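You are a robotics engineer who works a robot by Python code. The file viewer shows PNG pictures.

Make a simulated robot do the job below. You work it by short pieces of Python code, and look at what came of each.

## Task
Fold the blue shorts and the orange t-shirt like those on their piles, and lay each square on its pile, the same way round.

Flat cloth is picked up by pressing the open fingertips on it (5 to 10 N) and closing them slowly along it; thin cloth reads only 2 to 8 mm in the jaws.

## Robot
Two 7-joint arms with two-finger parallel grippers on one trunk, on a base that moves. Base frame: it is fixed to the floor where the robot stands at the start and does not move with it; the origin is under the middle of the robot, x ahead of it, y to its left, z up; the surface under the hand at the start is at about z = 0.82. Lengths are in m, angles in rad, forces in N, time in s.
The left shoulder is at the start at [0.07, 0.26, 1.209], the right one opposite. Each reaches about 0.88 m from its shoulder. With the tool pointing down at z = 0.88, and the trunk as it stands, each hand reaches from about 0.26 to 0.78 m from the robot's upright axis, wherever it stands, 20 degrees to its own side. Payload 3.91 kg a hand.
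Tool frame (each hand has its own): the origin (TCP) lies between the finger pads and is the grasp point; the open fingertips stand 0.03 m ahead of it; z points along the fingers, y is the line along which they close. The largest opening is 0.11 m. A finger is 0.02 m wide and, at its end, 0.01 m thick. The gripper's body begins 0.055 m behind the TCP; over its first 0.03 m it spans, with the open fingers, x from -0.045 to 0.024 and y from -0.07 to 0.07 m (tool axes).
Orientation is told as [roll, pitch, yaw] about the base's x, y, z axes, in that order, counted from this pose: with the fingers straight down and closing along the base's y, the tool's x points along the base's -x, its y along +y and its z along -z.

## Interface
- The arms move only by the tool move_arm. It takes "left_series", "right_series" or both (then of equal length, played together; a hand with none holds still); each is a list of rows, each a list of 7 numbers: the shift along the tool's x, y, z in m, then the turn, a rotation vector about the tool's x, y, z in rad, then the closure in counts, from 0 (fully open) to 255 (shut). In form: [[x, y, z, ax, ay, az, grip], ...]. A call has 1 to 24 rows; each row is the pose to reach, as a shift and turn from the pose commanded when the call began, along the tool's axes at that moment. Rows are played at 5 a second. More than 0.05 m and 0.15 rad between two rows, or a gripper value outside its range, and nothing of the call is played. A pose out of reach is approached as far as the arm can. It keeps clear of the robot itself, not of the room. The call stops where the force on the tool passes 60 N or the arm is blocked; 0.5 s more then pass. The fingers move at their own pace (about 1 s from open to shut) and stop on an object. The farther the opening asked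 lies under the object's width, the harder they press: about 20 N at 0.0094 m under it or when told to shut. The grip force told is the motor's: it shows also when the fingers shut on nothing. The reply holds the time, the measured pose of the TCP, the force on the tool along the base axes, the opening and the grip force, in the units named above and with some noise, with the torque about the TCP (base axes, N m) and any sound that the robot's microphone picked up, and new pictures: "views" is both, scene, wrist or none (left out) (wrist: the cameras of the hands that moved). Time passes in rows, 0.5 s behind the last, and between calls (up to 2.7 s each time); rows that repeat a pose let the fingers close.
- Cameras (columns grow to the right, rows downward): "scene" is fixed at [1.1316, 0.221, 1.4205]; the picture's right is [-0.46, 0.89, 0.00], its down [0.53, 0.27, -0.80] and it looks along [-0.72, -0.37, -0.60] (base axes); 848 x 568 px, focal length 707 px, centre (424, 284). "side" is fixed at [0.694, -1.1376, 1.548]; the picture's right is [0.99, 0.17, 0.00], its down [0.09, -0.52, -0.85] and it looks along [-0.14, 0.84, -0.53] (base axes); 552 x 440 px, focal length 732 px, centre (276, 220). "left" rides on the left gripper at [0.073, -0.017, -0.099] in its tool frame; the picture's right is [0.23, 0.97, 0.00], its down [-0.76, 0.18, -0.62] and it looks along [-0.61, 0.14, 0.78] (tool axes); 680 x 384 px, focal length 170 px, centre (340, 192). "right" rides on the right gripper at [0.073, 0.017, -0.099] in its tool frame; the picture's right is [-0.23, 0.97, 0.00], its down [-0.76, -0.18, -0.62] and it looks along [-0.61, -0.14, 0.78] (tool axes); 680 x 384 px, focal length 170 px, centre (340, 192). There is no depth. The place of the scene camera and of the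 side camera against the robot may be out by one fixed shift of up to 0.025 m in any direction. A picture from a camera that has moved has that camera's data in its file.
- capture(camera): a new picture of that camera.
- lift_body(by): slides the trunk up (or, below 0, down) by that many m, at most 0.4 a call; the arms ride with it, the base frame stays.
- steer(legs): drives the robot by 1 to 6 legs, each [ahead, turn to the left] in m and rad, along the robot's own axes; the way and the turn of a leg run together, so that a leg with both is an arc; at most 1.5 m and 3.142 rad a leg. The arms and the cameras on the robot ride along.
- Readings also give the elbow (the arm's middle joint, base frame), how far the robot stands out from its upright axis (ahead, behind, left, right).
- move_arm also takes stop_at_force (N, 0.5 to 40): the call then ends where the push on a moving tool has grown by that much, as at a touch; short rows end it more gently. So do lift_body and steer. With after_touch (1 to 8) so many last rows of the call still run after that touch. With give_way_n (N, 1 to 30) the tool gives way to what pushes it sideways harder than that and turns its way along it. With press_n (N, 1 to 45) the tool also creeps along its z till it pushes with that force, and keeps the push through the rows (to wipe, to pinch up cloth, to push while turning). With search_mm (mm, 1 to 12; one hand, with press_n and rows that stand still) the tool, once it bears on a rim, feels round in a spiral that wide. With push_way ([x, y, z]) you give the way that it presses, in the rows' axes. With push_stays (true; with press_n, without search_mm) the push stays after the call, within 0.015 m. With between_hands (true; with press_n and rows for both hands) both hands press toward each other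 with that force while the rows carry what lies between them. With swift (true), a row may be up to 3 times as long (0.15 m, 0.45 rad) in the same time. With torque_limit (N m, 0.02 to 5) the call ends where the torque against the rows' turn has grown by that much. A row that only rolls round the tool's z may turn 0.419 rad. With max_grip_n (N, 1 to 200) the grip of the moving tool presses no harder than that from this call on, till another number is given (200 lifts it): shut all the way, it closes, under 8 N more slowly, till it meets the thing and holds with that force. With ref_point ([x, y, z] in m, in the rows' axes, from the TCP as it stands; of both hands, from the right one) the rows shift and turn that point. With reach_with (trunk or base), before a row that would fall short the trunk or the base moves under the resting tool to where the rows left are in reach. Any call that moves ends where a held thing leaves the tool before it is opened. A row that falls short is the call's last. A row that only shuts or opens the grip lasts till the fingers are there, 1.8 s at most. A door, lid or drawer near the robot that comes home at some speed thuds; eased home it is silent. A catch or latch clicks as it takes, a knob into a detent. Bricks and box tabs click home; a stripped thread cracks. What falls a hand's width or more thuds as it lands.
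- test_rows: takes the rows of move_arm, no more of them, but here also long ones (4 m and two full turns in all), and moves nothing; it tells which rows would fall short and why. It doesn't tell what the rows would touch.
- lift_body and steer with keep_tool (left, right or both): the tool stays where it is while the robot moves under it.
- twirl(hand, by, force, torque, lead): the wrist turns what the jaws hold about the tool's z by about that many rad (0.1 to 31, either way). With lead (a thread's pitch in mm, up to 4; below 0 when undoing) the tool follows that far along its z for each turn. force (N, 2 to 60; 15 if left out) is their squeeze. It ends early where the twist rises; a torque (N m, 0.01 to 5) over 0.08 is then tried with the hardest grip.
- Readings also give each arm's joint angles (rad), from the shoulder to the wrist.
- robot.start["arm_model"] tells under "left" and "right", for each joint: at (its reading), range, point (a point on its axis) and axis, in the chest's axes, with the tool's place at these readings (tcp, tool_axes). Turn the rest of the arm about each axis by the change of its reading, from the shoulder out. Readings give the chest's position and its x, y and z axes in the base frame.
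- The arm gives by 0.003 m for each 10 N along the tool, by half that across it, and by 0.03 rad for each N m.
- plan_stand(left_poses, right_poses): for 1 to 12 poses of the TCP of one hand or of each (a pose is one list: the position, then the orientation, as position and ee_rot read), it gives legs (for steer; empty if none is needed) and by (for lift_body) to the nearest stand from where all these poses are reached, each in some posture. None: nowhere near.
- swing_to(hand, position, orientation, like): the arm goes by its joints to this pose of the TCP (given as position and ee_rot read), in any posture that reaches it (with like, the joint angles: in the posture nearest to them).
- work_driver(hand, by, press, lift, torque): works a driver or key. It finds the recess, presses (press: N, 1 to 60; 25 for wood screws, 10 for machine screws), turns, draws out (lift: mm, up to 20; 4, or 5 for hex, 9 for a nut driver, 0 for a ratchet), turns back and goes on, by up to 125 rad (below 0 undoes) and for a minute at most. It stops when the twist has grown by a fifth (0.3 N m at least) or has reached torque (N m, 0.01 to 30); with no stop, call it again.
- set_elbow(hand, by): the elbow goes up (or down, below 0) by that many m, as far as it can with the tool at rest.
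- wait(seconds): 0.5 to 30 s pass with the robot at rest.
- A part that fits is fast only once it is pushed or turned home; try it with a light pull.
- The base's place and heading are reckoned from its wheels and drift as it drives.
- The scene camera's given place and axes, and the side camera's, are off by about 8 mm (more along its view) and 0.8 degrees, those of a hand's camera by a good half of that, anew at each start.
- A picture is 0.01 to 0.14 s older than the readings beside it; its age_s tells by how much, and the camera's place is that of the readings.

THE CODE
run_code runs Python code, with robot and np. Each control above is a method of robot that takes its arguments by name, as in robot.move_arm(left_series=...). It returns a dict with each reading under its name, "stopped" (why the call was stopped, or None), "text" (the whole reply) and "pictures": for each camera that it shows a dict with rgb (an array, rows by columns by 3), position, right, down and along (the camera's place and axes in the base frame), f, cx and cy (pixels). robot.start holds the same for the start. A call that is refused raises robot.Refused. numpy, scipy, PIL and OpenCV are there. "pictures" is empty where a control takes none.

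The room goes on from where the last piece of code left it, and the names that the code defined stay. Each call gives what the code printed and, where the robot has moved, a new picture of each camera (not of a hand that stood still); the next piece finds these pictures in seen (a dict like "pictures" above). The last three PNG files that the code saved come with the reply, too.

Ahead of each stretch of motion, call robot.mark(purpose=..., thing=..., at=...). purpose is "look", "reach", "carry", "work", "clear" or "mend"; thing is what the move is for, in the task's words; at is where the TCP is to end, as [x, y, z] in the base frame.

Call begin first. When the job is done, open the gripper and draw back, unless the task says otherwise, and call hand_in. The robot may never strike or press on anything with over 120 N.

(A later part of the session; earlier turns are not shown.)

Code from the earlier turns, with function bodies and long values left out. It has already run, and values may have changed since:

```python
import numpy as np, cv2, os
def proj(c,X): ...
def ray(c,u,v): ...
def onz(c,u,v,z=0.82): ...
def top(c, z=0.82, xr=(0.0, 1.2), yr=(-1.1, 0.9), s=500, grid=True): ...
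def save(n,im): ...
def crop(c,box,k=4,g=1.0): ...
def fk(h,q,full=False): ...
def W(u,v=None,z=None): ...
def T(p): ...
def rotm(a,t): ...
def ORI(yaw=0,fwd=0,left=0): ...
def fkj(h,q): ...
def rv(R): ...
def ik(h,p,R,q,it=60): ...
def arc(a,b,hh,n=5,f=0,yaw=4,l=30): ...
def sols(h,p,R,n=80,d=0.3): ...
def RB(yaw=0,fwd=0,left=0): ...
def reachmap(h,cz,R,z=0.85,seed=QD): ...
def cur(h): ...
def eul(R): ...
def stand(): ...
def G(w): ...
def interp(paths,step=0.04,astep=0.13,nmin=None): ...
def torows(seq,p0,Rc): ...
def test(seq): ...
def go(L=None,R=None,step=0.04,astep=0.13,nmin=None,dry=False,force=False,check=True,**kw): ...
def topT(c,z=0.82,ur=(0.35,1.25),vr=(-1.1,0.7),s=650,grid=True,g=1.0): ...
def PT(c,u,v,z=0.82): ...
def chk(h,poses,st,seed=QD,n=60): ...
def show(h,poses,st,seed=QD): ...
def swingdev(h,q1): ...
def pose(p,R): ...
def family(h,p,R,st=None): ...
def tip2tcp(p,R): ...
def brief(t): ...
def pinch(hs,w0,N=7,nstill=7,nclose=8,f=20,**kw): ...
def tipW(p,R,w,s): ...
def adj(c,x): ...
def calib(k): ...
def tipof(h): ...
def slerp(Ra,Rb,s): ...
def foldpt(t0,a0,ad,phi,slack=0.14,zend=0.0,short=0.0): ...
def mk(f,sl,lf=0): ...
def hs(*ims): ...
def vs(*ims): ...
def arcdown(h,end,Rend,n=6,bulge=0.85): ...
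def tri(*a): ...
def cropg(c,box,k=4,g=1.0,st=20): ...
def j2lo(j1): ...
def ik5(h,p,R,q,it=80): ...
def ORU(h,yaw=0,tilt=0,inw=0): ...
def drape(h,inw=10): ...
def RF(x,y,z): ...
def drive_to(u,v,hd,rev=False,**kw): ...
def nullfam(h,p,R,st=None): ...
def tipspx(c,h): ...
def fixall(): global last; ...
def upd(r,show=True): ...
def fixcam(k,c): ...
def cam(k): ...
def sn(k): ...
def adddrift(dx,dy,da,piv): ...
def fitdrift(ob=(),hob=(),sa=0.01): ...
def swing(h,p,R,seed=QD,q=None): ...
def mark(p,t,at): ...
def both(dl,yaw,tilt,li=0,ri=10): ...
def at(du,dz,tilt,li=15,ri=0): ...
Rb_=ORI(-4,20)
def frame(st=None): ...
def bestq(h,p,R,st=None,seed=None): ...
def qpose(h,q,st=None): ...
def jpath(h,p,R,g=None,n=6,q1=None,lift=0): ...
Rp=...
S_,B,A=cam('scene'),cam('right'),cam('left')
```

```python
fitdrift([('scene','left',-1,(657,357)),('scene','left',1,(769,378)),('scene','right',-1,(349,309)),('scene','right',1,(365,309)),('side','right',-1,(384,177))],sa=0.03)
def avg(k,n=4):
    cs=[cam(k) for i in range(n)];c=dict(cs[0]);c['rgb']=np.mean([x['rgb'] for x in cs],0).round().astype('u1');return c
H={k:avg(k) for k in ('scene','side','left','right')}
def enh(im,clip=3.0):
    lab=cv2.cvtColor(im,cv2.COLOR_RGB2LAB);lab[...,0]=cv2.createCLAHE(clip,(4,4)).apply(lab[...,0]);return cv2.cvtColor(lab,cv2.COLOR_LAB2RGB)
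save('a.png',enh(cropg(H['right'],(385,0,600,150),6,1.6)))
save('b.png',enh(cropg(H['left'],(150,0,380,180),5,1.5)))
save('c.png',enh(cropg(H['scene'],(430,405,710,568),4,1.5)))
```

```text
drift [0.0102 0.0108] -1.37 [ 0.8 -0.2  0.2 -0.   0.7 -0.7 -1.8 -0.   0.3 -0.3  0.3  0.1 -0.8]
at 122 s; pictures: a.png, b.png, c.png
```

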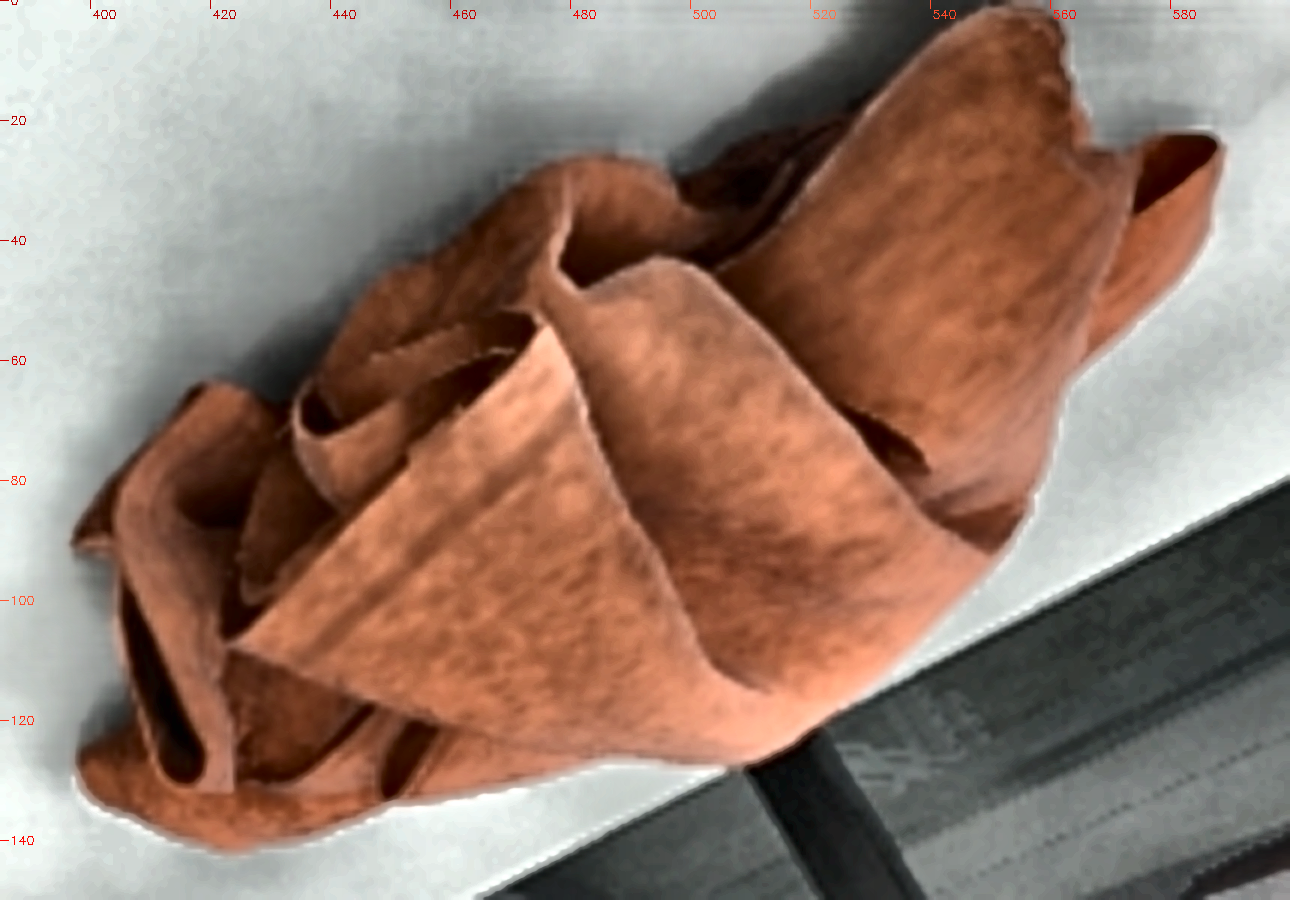

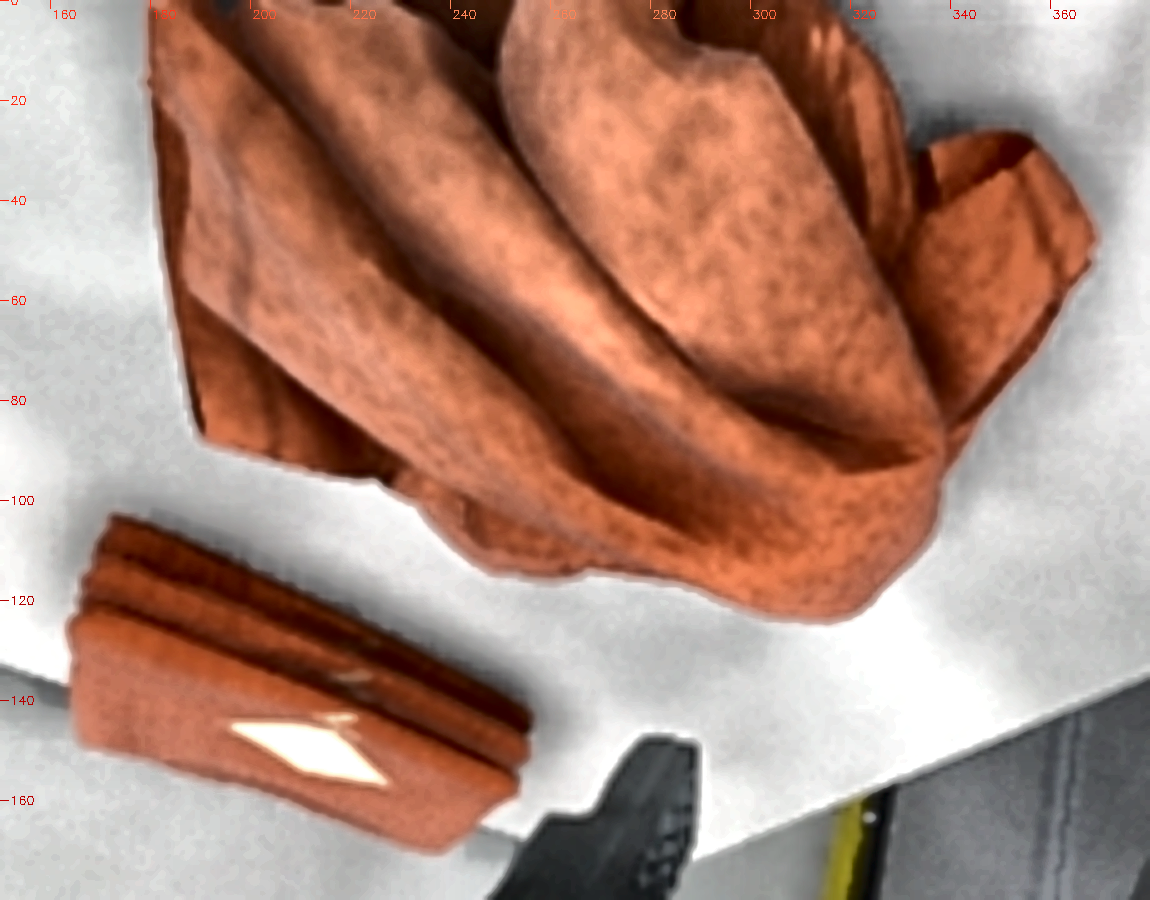

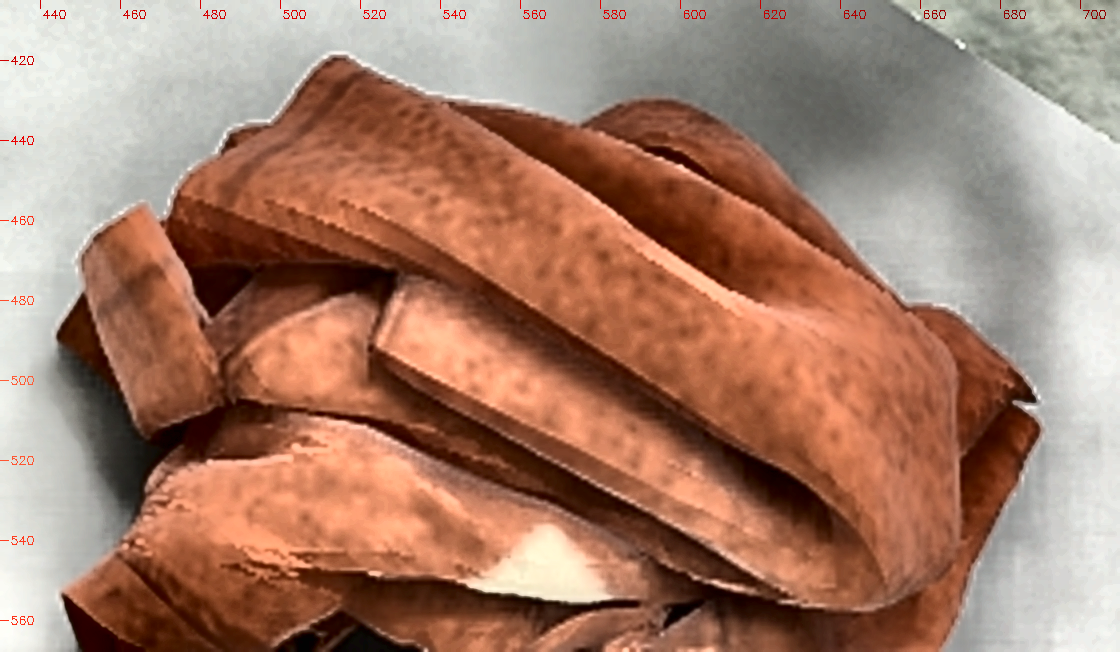

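```python
save('a.png',enh(cropg(H['side'],(340,135,460,230),9,1.3,10)))
S_,D_,A,B=H['scene'],H['side'],H['left'],H['right']
print('hem band corner1',tri((B,475,53),(S_,514,419),(D_,365,186)),'corner2',tri((B,423,107),(S_,472,458),(D_,399,194)))
print('loopB top',tri((B,415,132),(D_,412,184),(S_,470,513)),'loopB front',tri((B,405,95),(D_,399,209),(S_,452,465)),'low tip',tri((B,397,91),(S_,444,489),(D_,403,222)))
print('A',tri((A,370,49),(B,588,23)),tri((A,355,27),(B,588,23)),tri((A,335,33),(B,575,25)),tri((A,370,49),(S_,690,512)),tri((A,355,27),(S_,688,506)))
print('collar',tri((B,398,127),(D_,445,212)),tri((A,190,88),(D_,452,204)),tri((A,190,88),(S_,445,553)))
```

```text
hem band corner1 (array([0.592, 0.303, 0.868]), np.float64(0.0011)) corner2 (array([0.66 , 0.308, 0.87 ]), np.float64(0.0025))
loopB top (array([0.691, 0.341, 0.873]), np.float64(0.021)) loopB front (array([0.668, 0.289, 0.849]), np.float64(0.0022)) low tip (array([0.679, 0.291, 0.824]), np.float64(0.0026))
A (array([0.521, 0.47 , 0.818]), np.float64(0.0067)) (array([0.519, 0.441, 0.83 ]), np.float64(0.0007)) (array([0.531, 0.425, 0.836]), np.float64(0.0039)) (array([0.524, 0.473, 0.823]), np.float64(0.0006)) (array([0.521, 0.457, 0.817]), np.float64(0.0122))
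collar (array([0.737, 0.349, 0.832]), np.float64(0.0002)) (array([0.752, 0.31 , 0.866]), np.float64(0.0093)) (array([0.738, 0.329, 0.855]), np.float64(0.0246))
at 122 s; pictures: a.png
```

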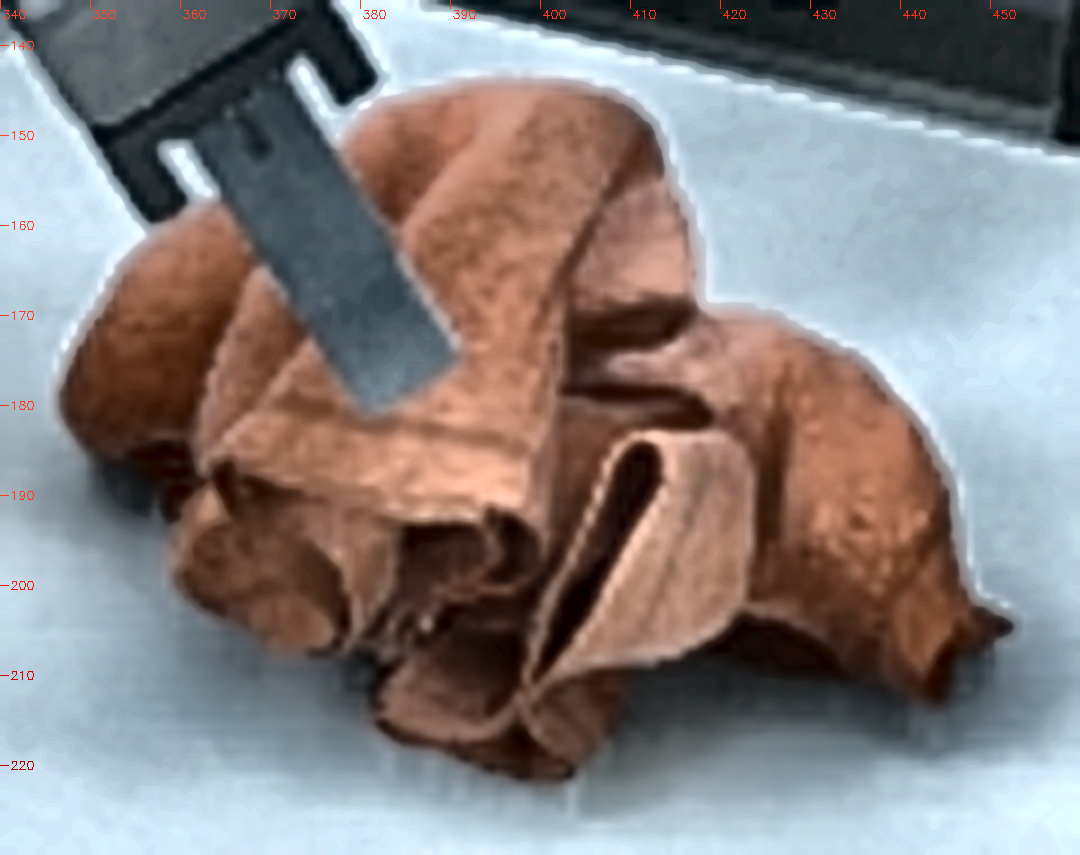

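```python
print(tri((B,415,132),(D_,412,184)),tri((B,415,132),(D_,412,184),(S_,452,464)),tri((B,423,131),(D_,420,184)))
mark('reach','orange t-shirt',[0.53,0.455,0.93])
r=upd(robot.steer(legs=[[0.11,np.radians(10)]]));print(np.round(stand(),3))
Ra=ORI(20,14);Rb_=ORU('right',0,0,22)
pl=tip2tcp([0.535,0.455,0.90],Ra);pr=tip2tcp([0.688,0.285,0.925],Rb_)
Lp=jpath('left',pl,Ra,G(0.06));Rp=jpath('right',pr,Rb_,G(0.04))
print(np.round([x[0] for x in Lp],2),np.round([x[0] for x in Rp],2))
print(brief(test(interp({'left':Lp+[(pl-[0,0,0.075],)],'right':Rp+[(pr-[0,-0.01,0.06],)]}))))
```

```text
(array([0.682, 0.304, 0.899]), np.float64(0.0009)) (array([0.685, 0.311, 0.893]), np.float64(0.0056)) (array([0.687, 0.335, 0.885]), np.float64(0.0005))
t=124.2 stop=None
 left uvz=[0.498 0.558 1.018] w=0.0795 gf=0.0 F=[-0.3 -0.3 -0.1] q=[ 0.28  0.17 -0.5   1.95  0.93 -1.52 -0.41] el=[0.17 0.39 1.04]
 right uvz=[0.71  0.309 1.007] w=0.0021 gf=0.0 F=[-0.3 -0.1 -0.3] q=[ 0.31  0.04 -0.47  1.85  0.02 -1.58  0.31] el=[ 0.55 -0.03  1.04]
[2.1800e-01 3.3000e-02 4.0628e+01 1.3890e+00]
left q [ 0.27 -0.02 -0.51  1.69  0.58 -1.72 -0.42] err 0.000
right q [ 0.3  -0.09 -0.4   1.71  1.12 -1.8  -1.53] err 0.000
[[0.5  0.55 1.  ]
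 [0.51 0.53 0.98]
 [0.52 0.51 0.97]
 [0.52 0.49 0.96]
 [0.53 0.47 0.94]
 [0.53 0.45 0.93]] [[0.71 0.31 1.  ]
 [0.72 0.3  0.99]
 [0.71 0.29 0.98]
 [0.71 0.28 0.97]
 [0.7  0.28 0.96]
 [0.69 0.27 0.95]]
right : row 8, 9 (row 8: the arm would meet the robot's body; short by 0.01 m and 0.0 rad
at 124 s; pictures: scene, right, left, side
```

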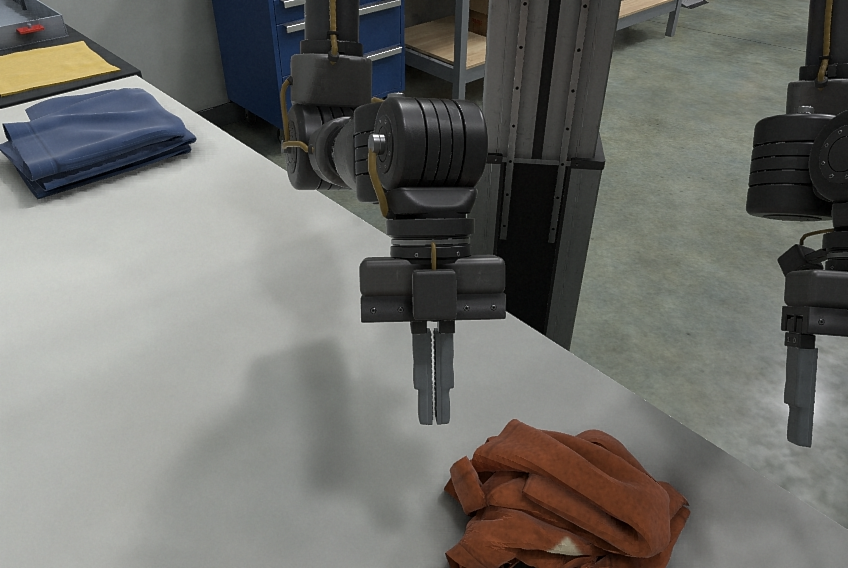

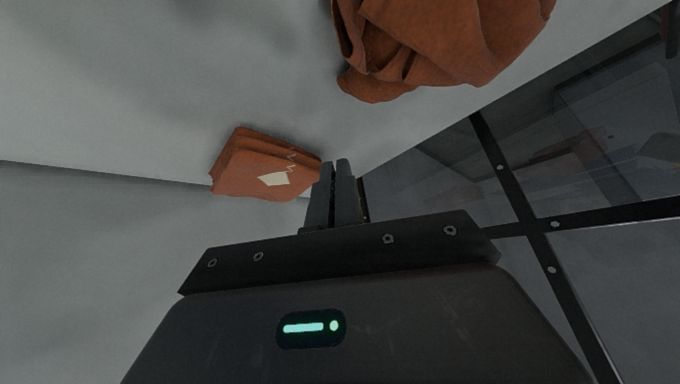

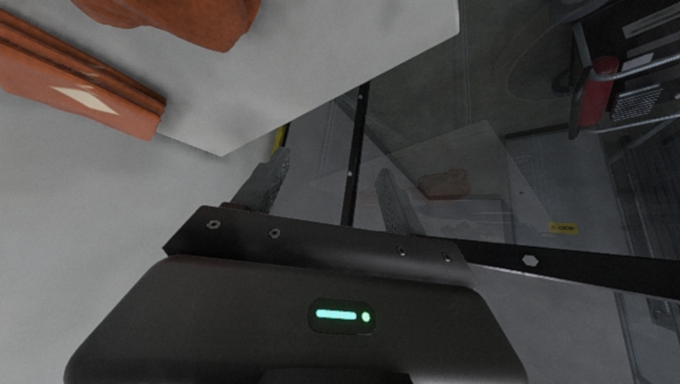

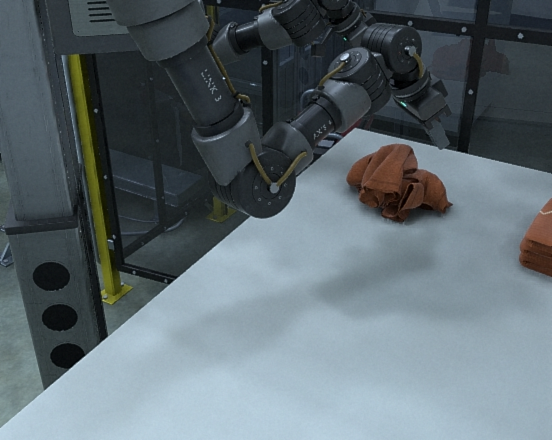

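```python
H2={k:sn(k) for k in seen}
for Rb_ in (ORU('right',0,5,26),ORU('right',0,8,28),ORU('right',-10,8,28)):
    pr=tip2tcp([0.688,0.28,0.925],Rb_)
    Rp=jpath('right',pr,Rb_,G(0.04))
    b=brief(test(interp({'left':Lp+[(pl-[0,0,0.075],)],'right':Rp+[(pr-[0,-0.035,0.06],)]})));print(b)
    if b=='ok': break
if b=='ok': r=go(L=Lp,R=Rp)
```

```text
right q [ 0.25 -0.12 -0.38  1.77  1.28 -1.69 -1.74] err 0.000
right : row 7, 8 (row 7: the arm would meet the robot's body; short by 0.035 m and 0.0 rad
right q [ 0.21 -0.2  -0.29  1.8   1.26 -1.59 -1.85] err 0.001
right : row 5, 6, 7, 8 (row 5: the arm would meet the robot's body; short by 0.019 m and 0.122 rad
right q [ 0.09 -0.14 -0.27  1.89  0.49 -1.51 -0.96] err 0.000
ok
t=127.2 stop=None
 left uvz=[0.529 0.453 0.929] w=0.0594 gf=0.0 F=[-0.5 -0.2  0.3] q=[ 0.29  0.01 -0.56  1.68  0.76 -1.73 -0.53] el=[0.21 0.35 1.03]
 right uvz=[0.682 0.267 0.95 ] w=0.0399 gf=0.1 F=[ 0.3  0.  -0.5] q=[ 0.08 -0.18 -0.06  1.88 -0.32 -1.5  -0.36] el=[ 0.44 -0.03  1.02]
at 127 s; pictures: scene, right, left, side
```

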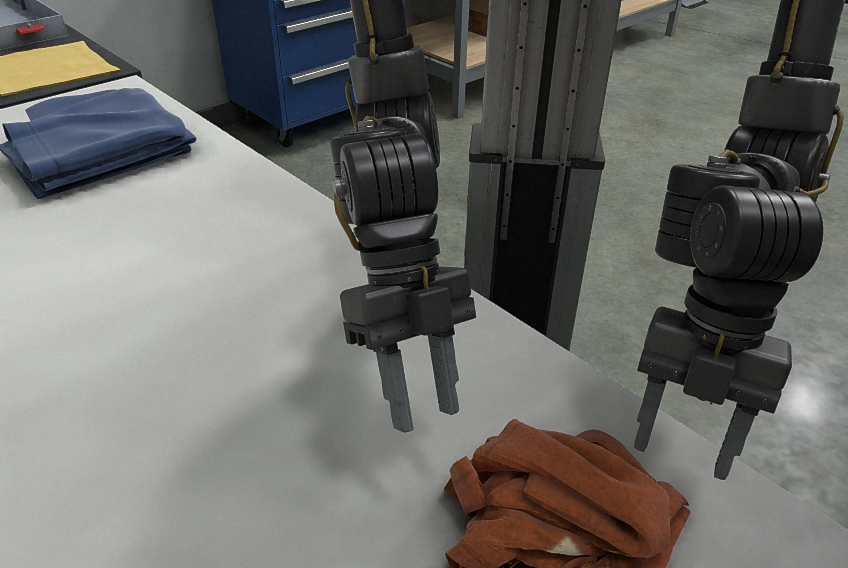

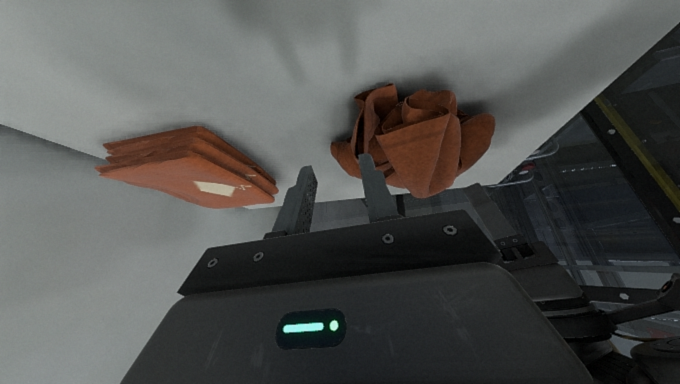

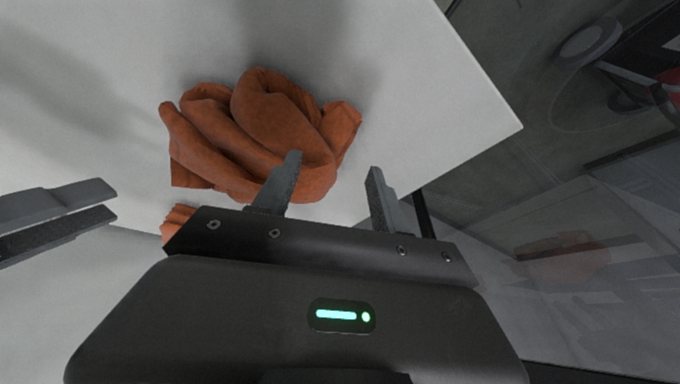

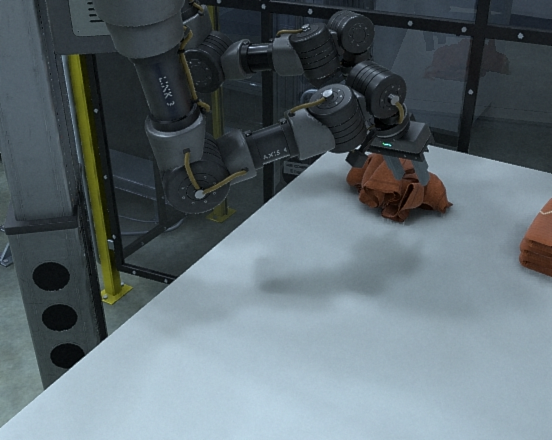

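```python
fitdrift([('scene','left',-1,(640,449)),('scene','left',1,(720,477)),('scene','right',-1,(403,429)),('scene','right',1,(450,412)),('side','right',-1,(424,183))],sa=0.02)
H3={k:avg(k,3) for k in ('left','right')}
save('a.png',enh(cropg(H3['right'],(320,70,505,205),7,1.7,10),2))
save('b.png',enh(cropg(H3['left'],(150,55,375,215),5,1.5,10),2))
save('c.png',enh(cropg(H3['right'],(85,115,290,220),6,1.6,10),2))
```

```text
drift [-0.003   0.0098] -1.42 [ 1.7 -0.8  0.9 -0.2 -1.  -0.4 -1.6 -0.3  1.1 -1.2  0.   0.2 -1.2]
at 127 s; pictures: a.png, b.png, c.png
```

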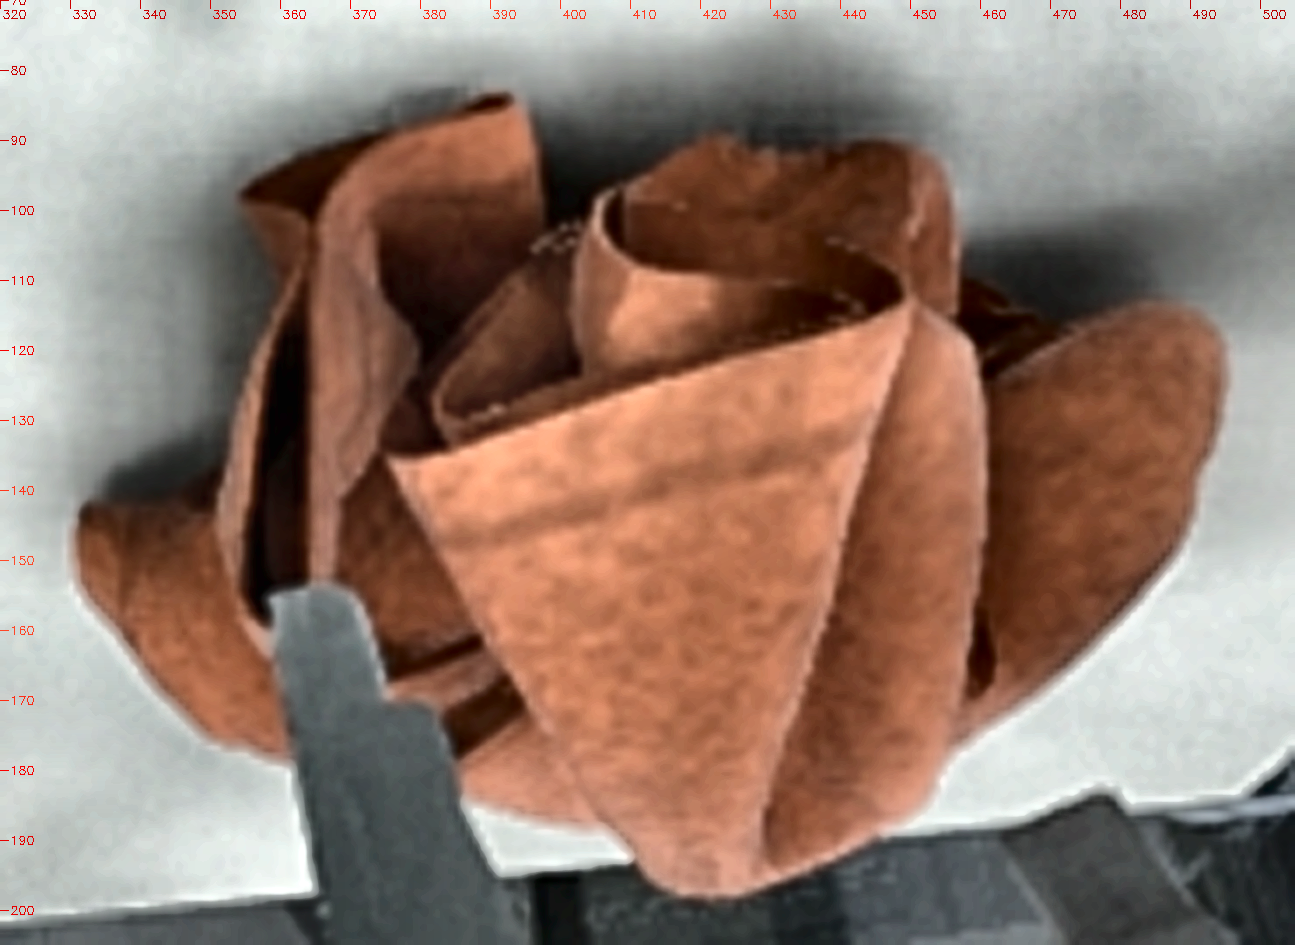

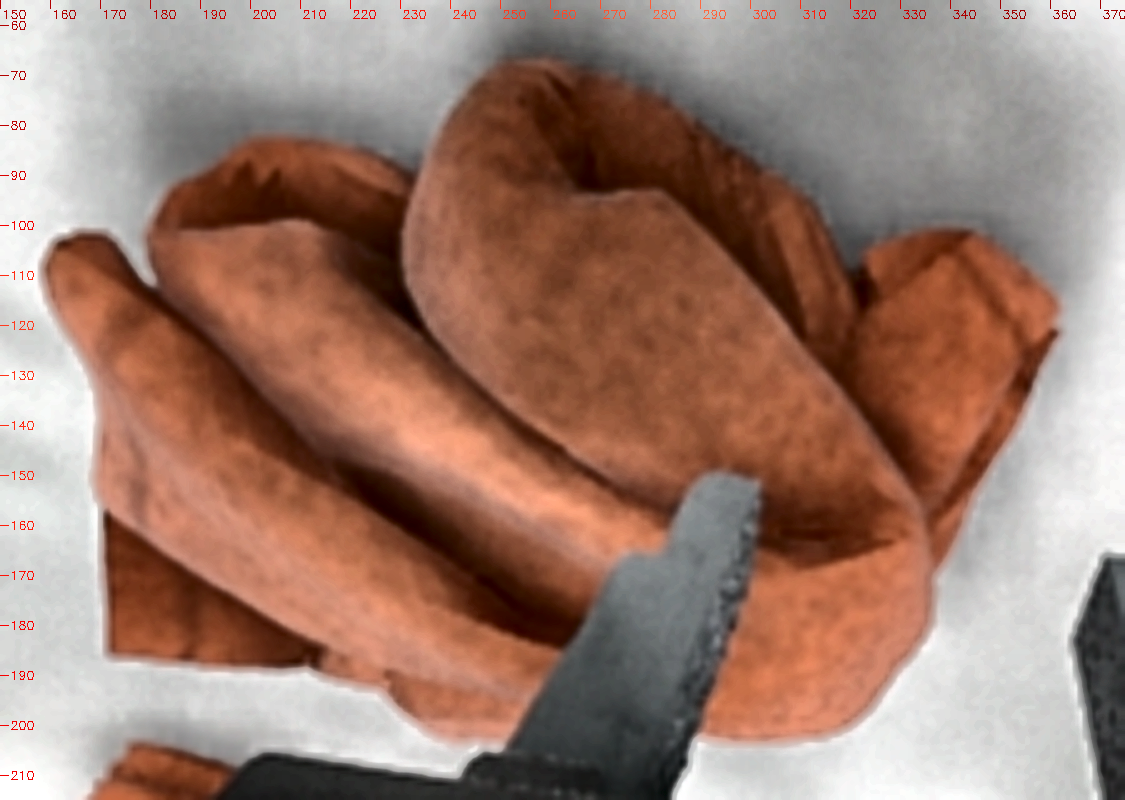

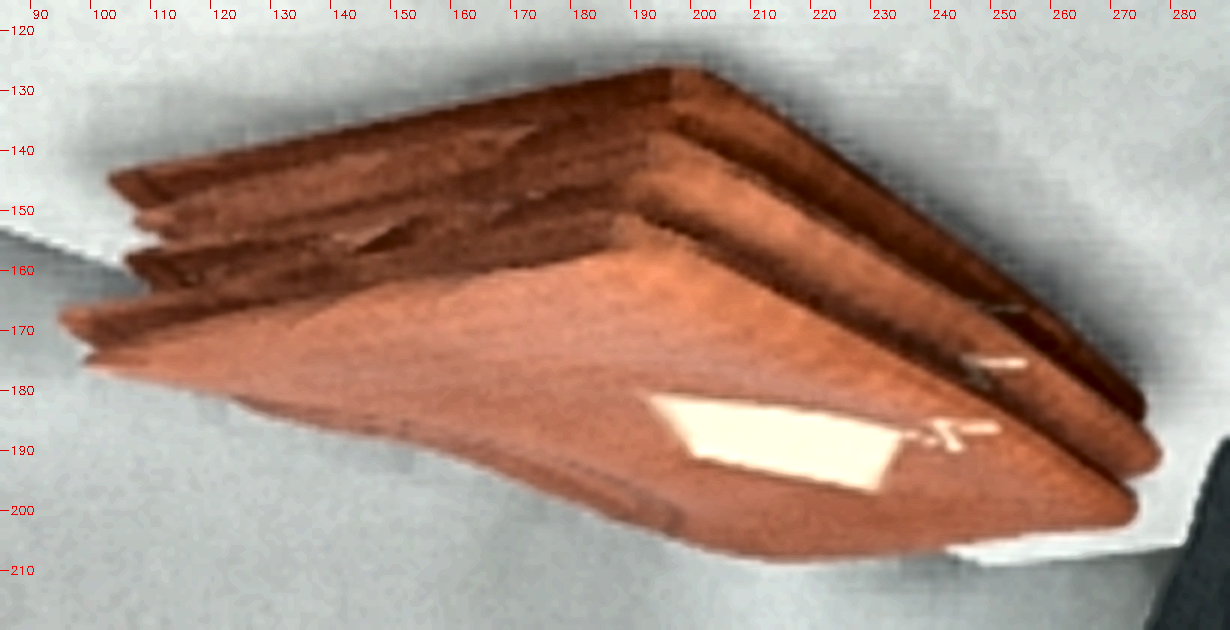

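```python
A,B=H3['left'],H3['right']
print('Btop',tri((A,171,186),(B,359,163)),tri((A,171,186),(D_,412,183.5)),tri((B,359,163),(D_,412,184)))
print('Bmid',tri((B,364,103),(D_,399,211)),'hem corner',tri((B,376,135),(A,169,152)),tri((B,376,135),(D_,399,194)))
print('A',PT(A,361,120,0.825),PT(A,342,101,0.83),PT(A,323,108,0.832),PT(A,337,165,0.825),tri((A,361,120),(S_,690,511)))
print('pile',tri((B,189,152),(H2['right'],232,142)),tri((B,274,199),(H['left'],254,155)))
save('a.png',topT(A,z=0.83,ur=(0.47,0.65),vr=(0.36,0.54),s=4000,g=1.4))
save('b.png',enh(cropg(H2['right'],(195,115,335,215),7,2.0,10),2))
```

```text
Btop (array([0.685, 0.317, 0.895]), np.float64(0.003)) (array([0.679, 0.316, 0.893]), np.float64(0.0016)) (array([0.683, 0.305, 0.902]), np.float64(0.0038))
Bmid (array([0.67 , 0.285, 0.848]), np.float64(0.0006)) hem corner (array([0.661, 0.306, 0.87 ]), np.float64(0.0048)) (array([0.662, 0.302, 0.875]), np.float64(0.0029))
A [0.531 0.473 0.825] [0.523 0.443 0.83 ] [0.539 0.43  0.832] [0.605 0.486 0.825] (array([0.529, 0.473, 0.829]), np.float64(0.0017))
pile (array([0.885, 0.251, 0.875]), np.float64(0.0042)) (array([0.934, 0.447, 0.863]), np.float64(0.0037))
at 127 s; pictures: a.png, b.png
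```

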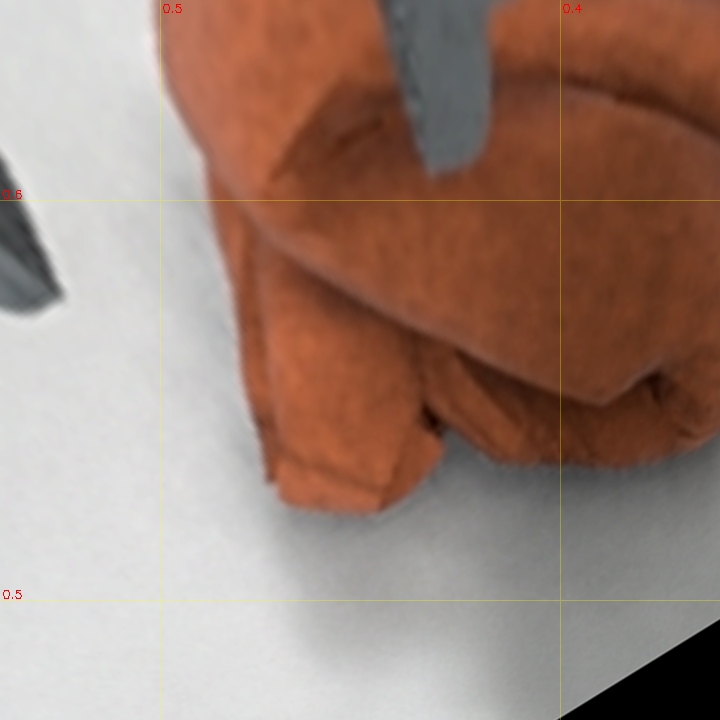

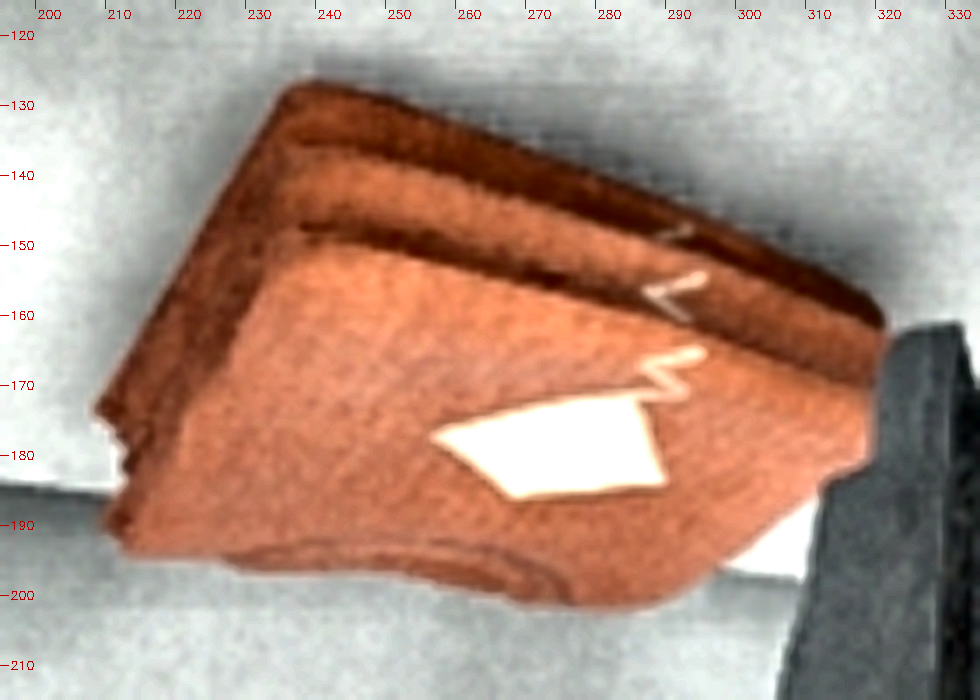

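```python
print(tri((A,283,94),(H['left'],302,12)),tri((A,334,160),(H['left'],338,88)),tri((A,342,101),(H['left'],355,27)),tri((A,361,120),(H['left'],370,49)),tri((A,323,108),(H['left'],335,33)))
```

```text
(array([0.544, 0.391, 0.838]), np.float64(0.0005)) (array([0.57 , 0.464, 0.859]), np.float64(0.0013)) (array([0.531, 0.448, 0.807]), np.float64(0.0014)) (array([0.543, 0.486, 0.792]), np.float64(0.0027)) (array([0.543, 0.431, 0.823]), np.float64(0.0003))
at 127 s; pictures: none, as the robot has not moved
```

```python
Ra=ORI(12,15)
pl=tip2tcp([0.536,0.459,0.845],Ra);pr=tip2tcp([0.685,0.321,0.879],Rb_);zr=T(Rb_[:,2])
mark('reach','orange t-shirt',pr)
r=go(L=[(pl+[-0.005,0,0.025],Ra,G(0.037)),(pl,)],R=[(pr-0.03*zr,Rb_,G(0.029)),(pr,)],step=[0.02,0.012])
save('a.png',hs(cropg(robot.capture(camera='right')['pictures']['right'],(260,80,440,230),4,1.7),cropg(robot.capture(camera='left')['pictures']['left'],(260,80,420,230),4,1.5)))
```

```text
t=128.7 stop=None
 left uvz=[0.528 0.457 0.874] w=0.0366 gf=0.1 F=[-0.6 -0.2  0.1] q=[ 0.18 -0.14 -0.3   1.57  0.64 -1.52 -0.79] el=[0.22 0.3  1.03]
 right uvz=[0.679 0.308 0.906] w=0.0291 gf=0.1 F=[-0.1 -0.1 -0.2] q=[ 0.16 -0.07 -0.28  1.66 -0.23 -1.33 -0.23] el=[ 0.48 -0.03  1.02]
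at 129 s; pictures: scene, right, left, side, a.png
```

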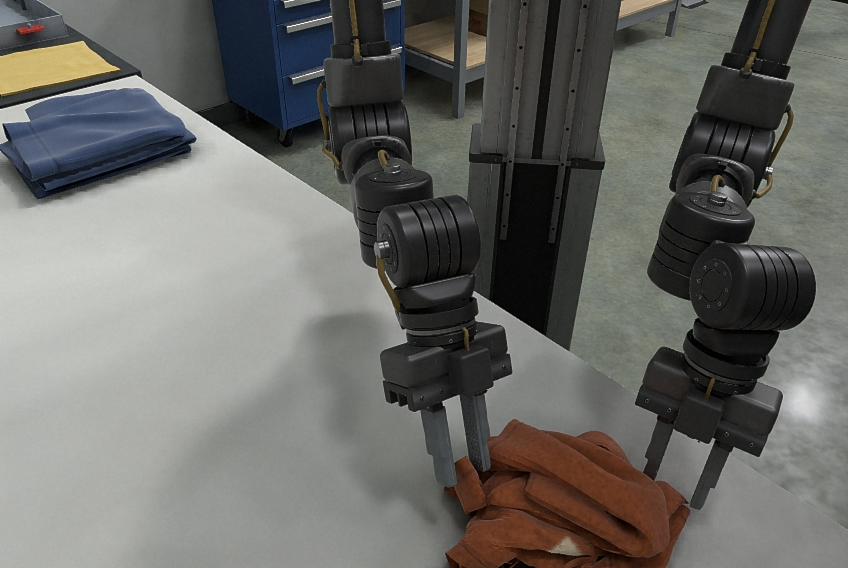

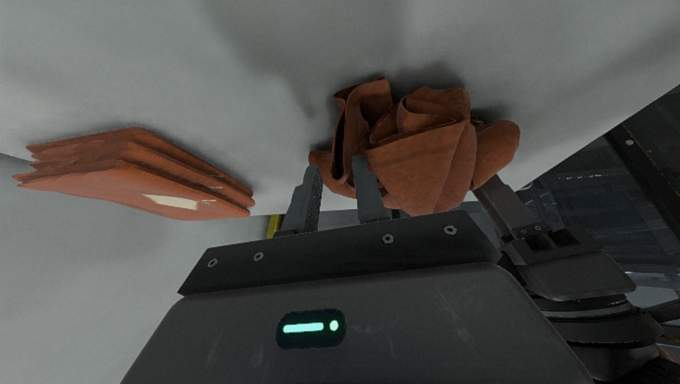

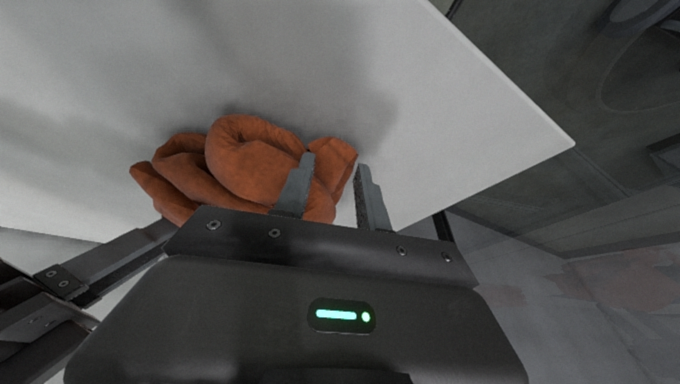

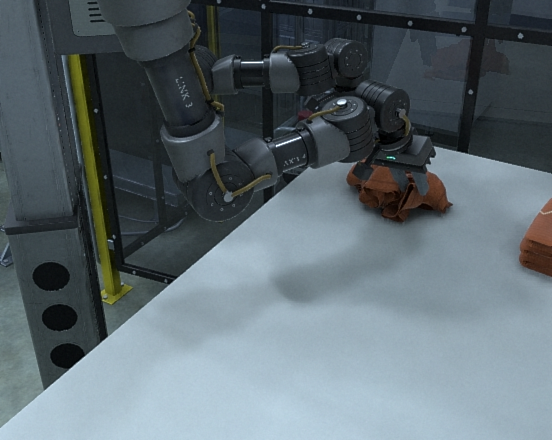

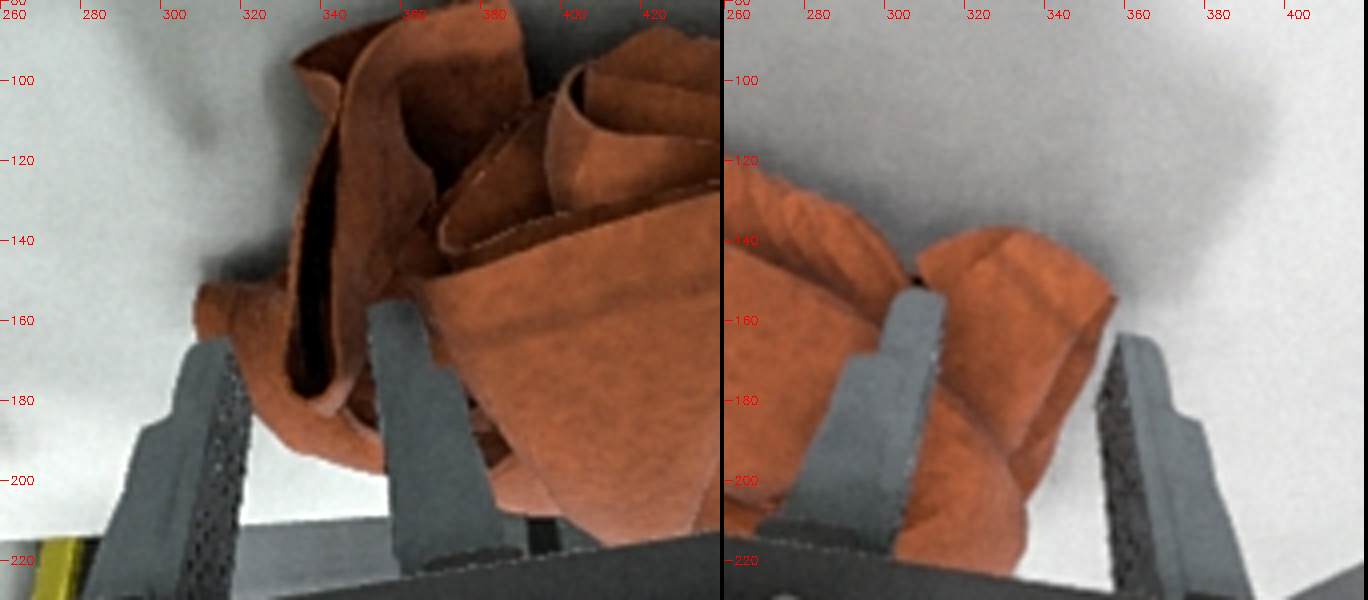

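```python
mark('work','orange t-shirt',pr+0.008*zr)
r=go(R=[(pr+0.008*zr,None,G(0.022)),(None,None,255),(None,None,255)],nmin=[1,2,1])
r=pinch(['left'],0.037,N=6,nstill=7,nclose=4,f=15)
```

```text
t=134.8 stop=None
 left uvz=[0.528 0.457 0.874] w=0.0366 gf=0.2 F=[-0.2  0.   0.2] q=[ 0.18 -0.14 -0.3   1.57  0.64 -1.52 -0.79] el=[0.22 0.3  1.03]
 right uvz=[0.681 0.311 0.897] w=0.0030 gf=2.2 F=[ 0.4  0.  -0.1] q=[ 0.17 -0.07 -0.28  1.62 -0.23 -1.3  -0.24] el=[ 0.48 -0.03  1.02]
  left_mean force: [-0.37, -0.05, 0.19]
  right_mean force: [0.29, -0.16, -0.07]
t=138.8 stop=None
 left uvz=[0.528 0.456 0.853] w=0.0045 gf=15.6 F=[-0.2 -0.2  6.8] q=[ 0.16 -0.16 -0.23  1.53  0.45 -1.45 -0.69] el=[0.22 0.29 1.03]
 right uvz=[0.68  0.311 0.898] w=0.0030 gf=2.2 F=[ 0.2  0.2 -0.1] q=[ 0.17 -0.07 -0.28  1.63 -0.23 -1.3  -0.24] el=[ 0.48 -0.03  1.02]
  left_mean force: [-0.11, -0.55, 2.75]
  right_mean force: [0.17, -0.08, -0.11]
at 139 s; pictures: scene, right, left, side
```

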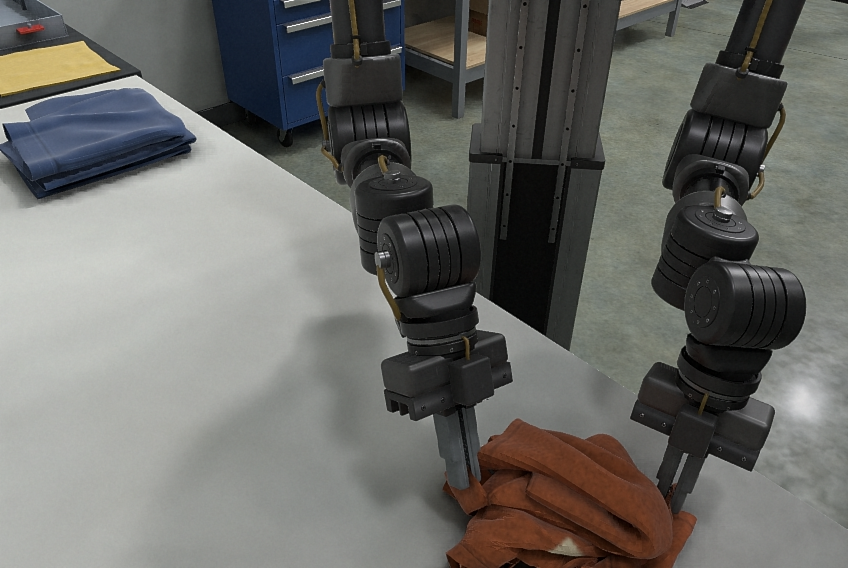

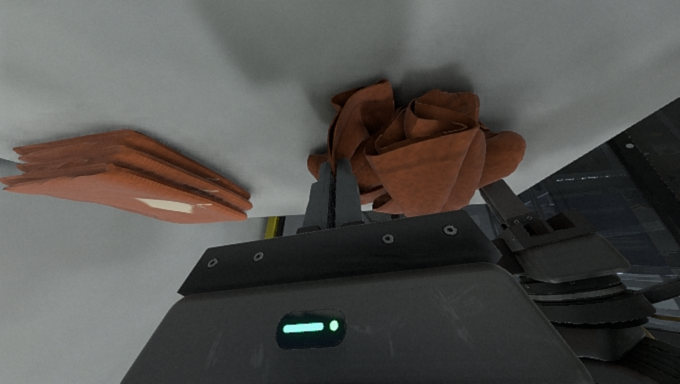

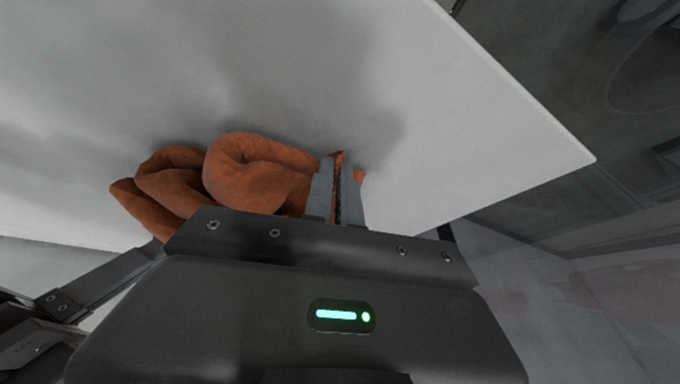

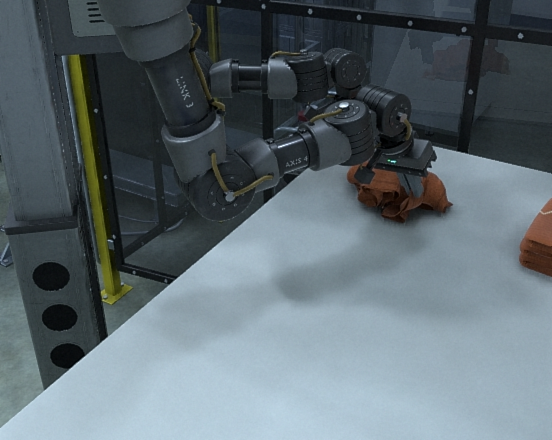

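```python
hd=stand()[2]
def HP(h,x,y,z,tilt,inw=0,yaw=0):
    R=ORU(h,stand()[2]+yaw,tilt,inw);return (tip2tcp(RF(x,y,z),R),R)
Lp=[(cur('left')[0]+[0,0.005,0.05],slerp(cur('left')[1],ORU('left',hd,30),0.15),255),HP('left',0.54,0.17,1.02,30,0,25),HP('left',0.57,0.19,1.2,55,0,5),HP('left',0.58,0.21,1.42,72)]
Rp=[(cur('right')[0]+[0,-0.005,0.04],slerp(cur('right')[1],ORU('right',hd,30),0.15),255),HP('right',0.56,-0.12,1.04,32,0,-20),HP('right',0.57,-0.17,1.2,55,0,-5),HP('right',0.58,-0.21,1.42,72)]
mark('work','orange t-shirt',Lp[-1][0])
r=go(L=Lp,R=Rp,step=[0.02,0.03,0.035,0.035])
```

```text
t=148.2 stop=None
 left uvz=[0.512 0.557 1.426] w=0.0042 gf=16.3 F=[ 0.3 -1.3 -0.4] q=[ 2.52  0.43 -2.17  2.38 -1.25 -0.7   1.93] el=[0.19 0.53 1.67]
 right uvz=[0.775 0.228 1.429] w=0.0033 gf=2.6 F=[-0.9  1.4 -0.7] q=[ 2.54  0.39 -2.2   2.38 -1.22 -0.71  1.95] el=[ 0.68 -0.08  1.68]
at 148 s; pictures: scene, right, left, side
```

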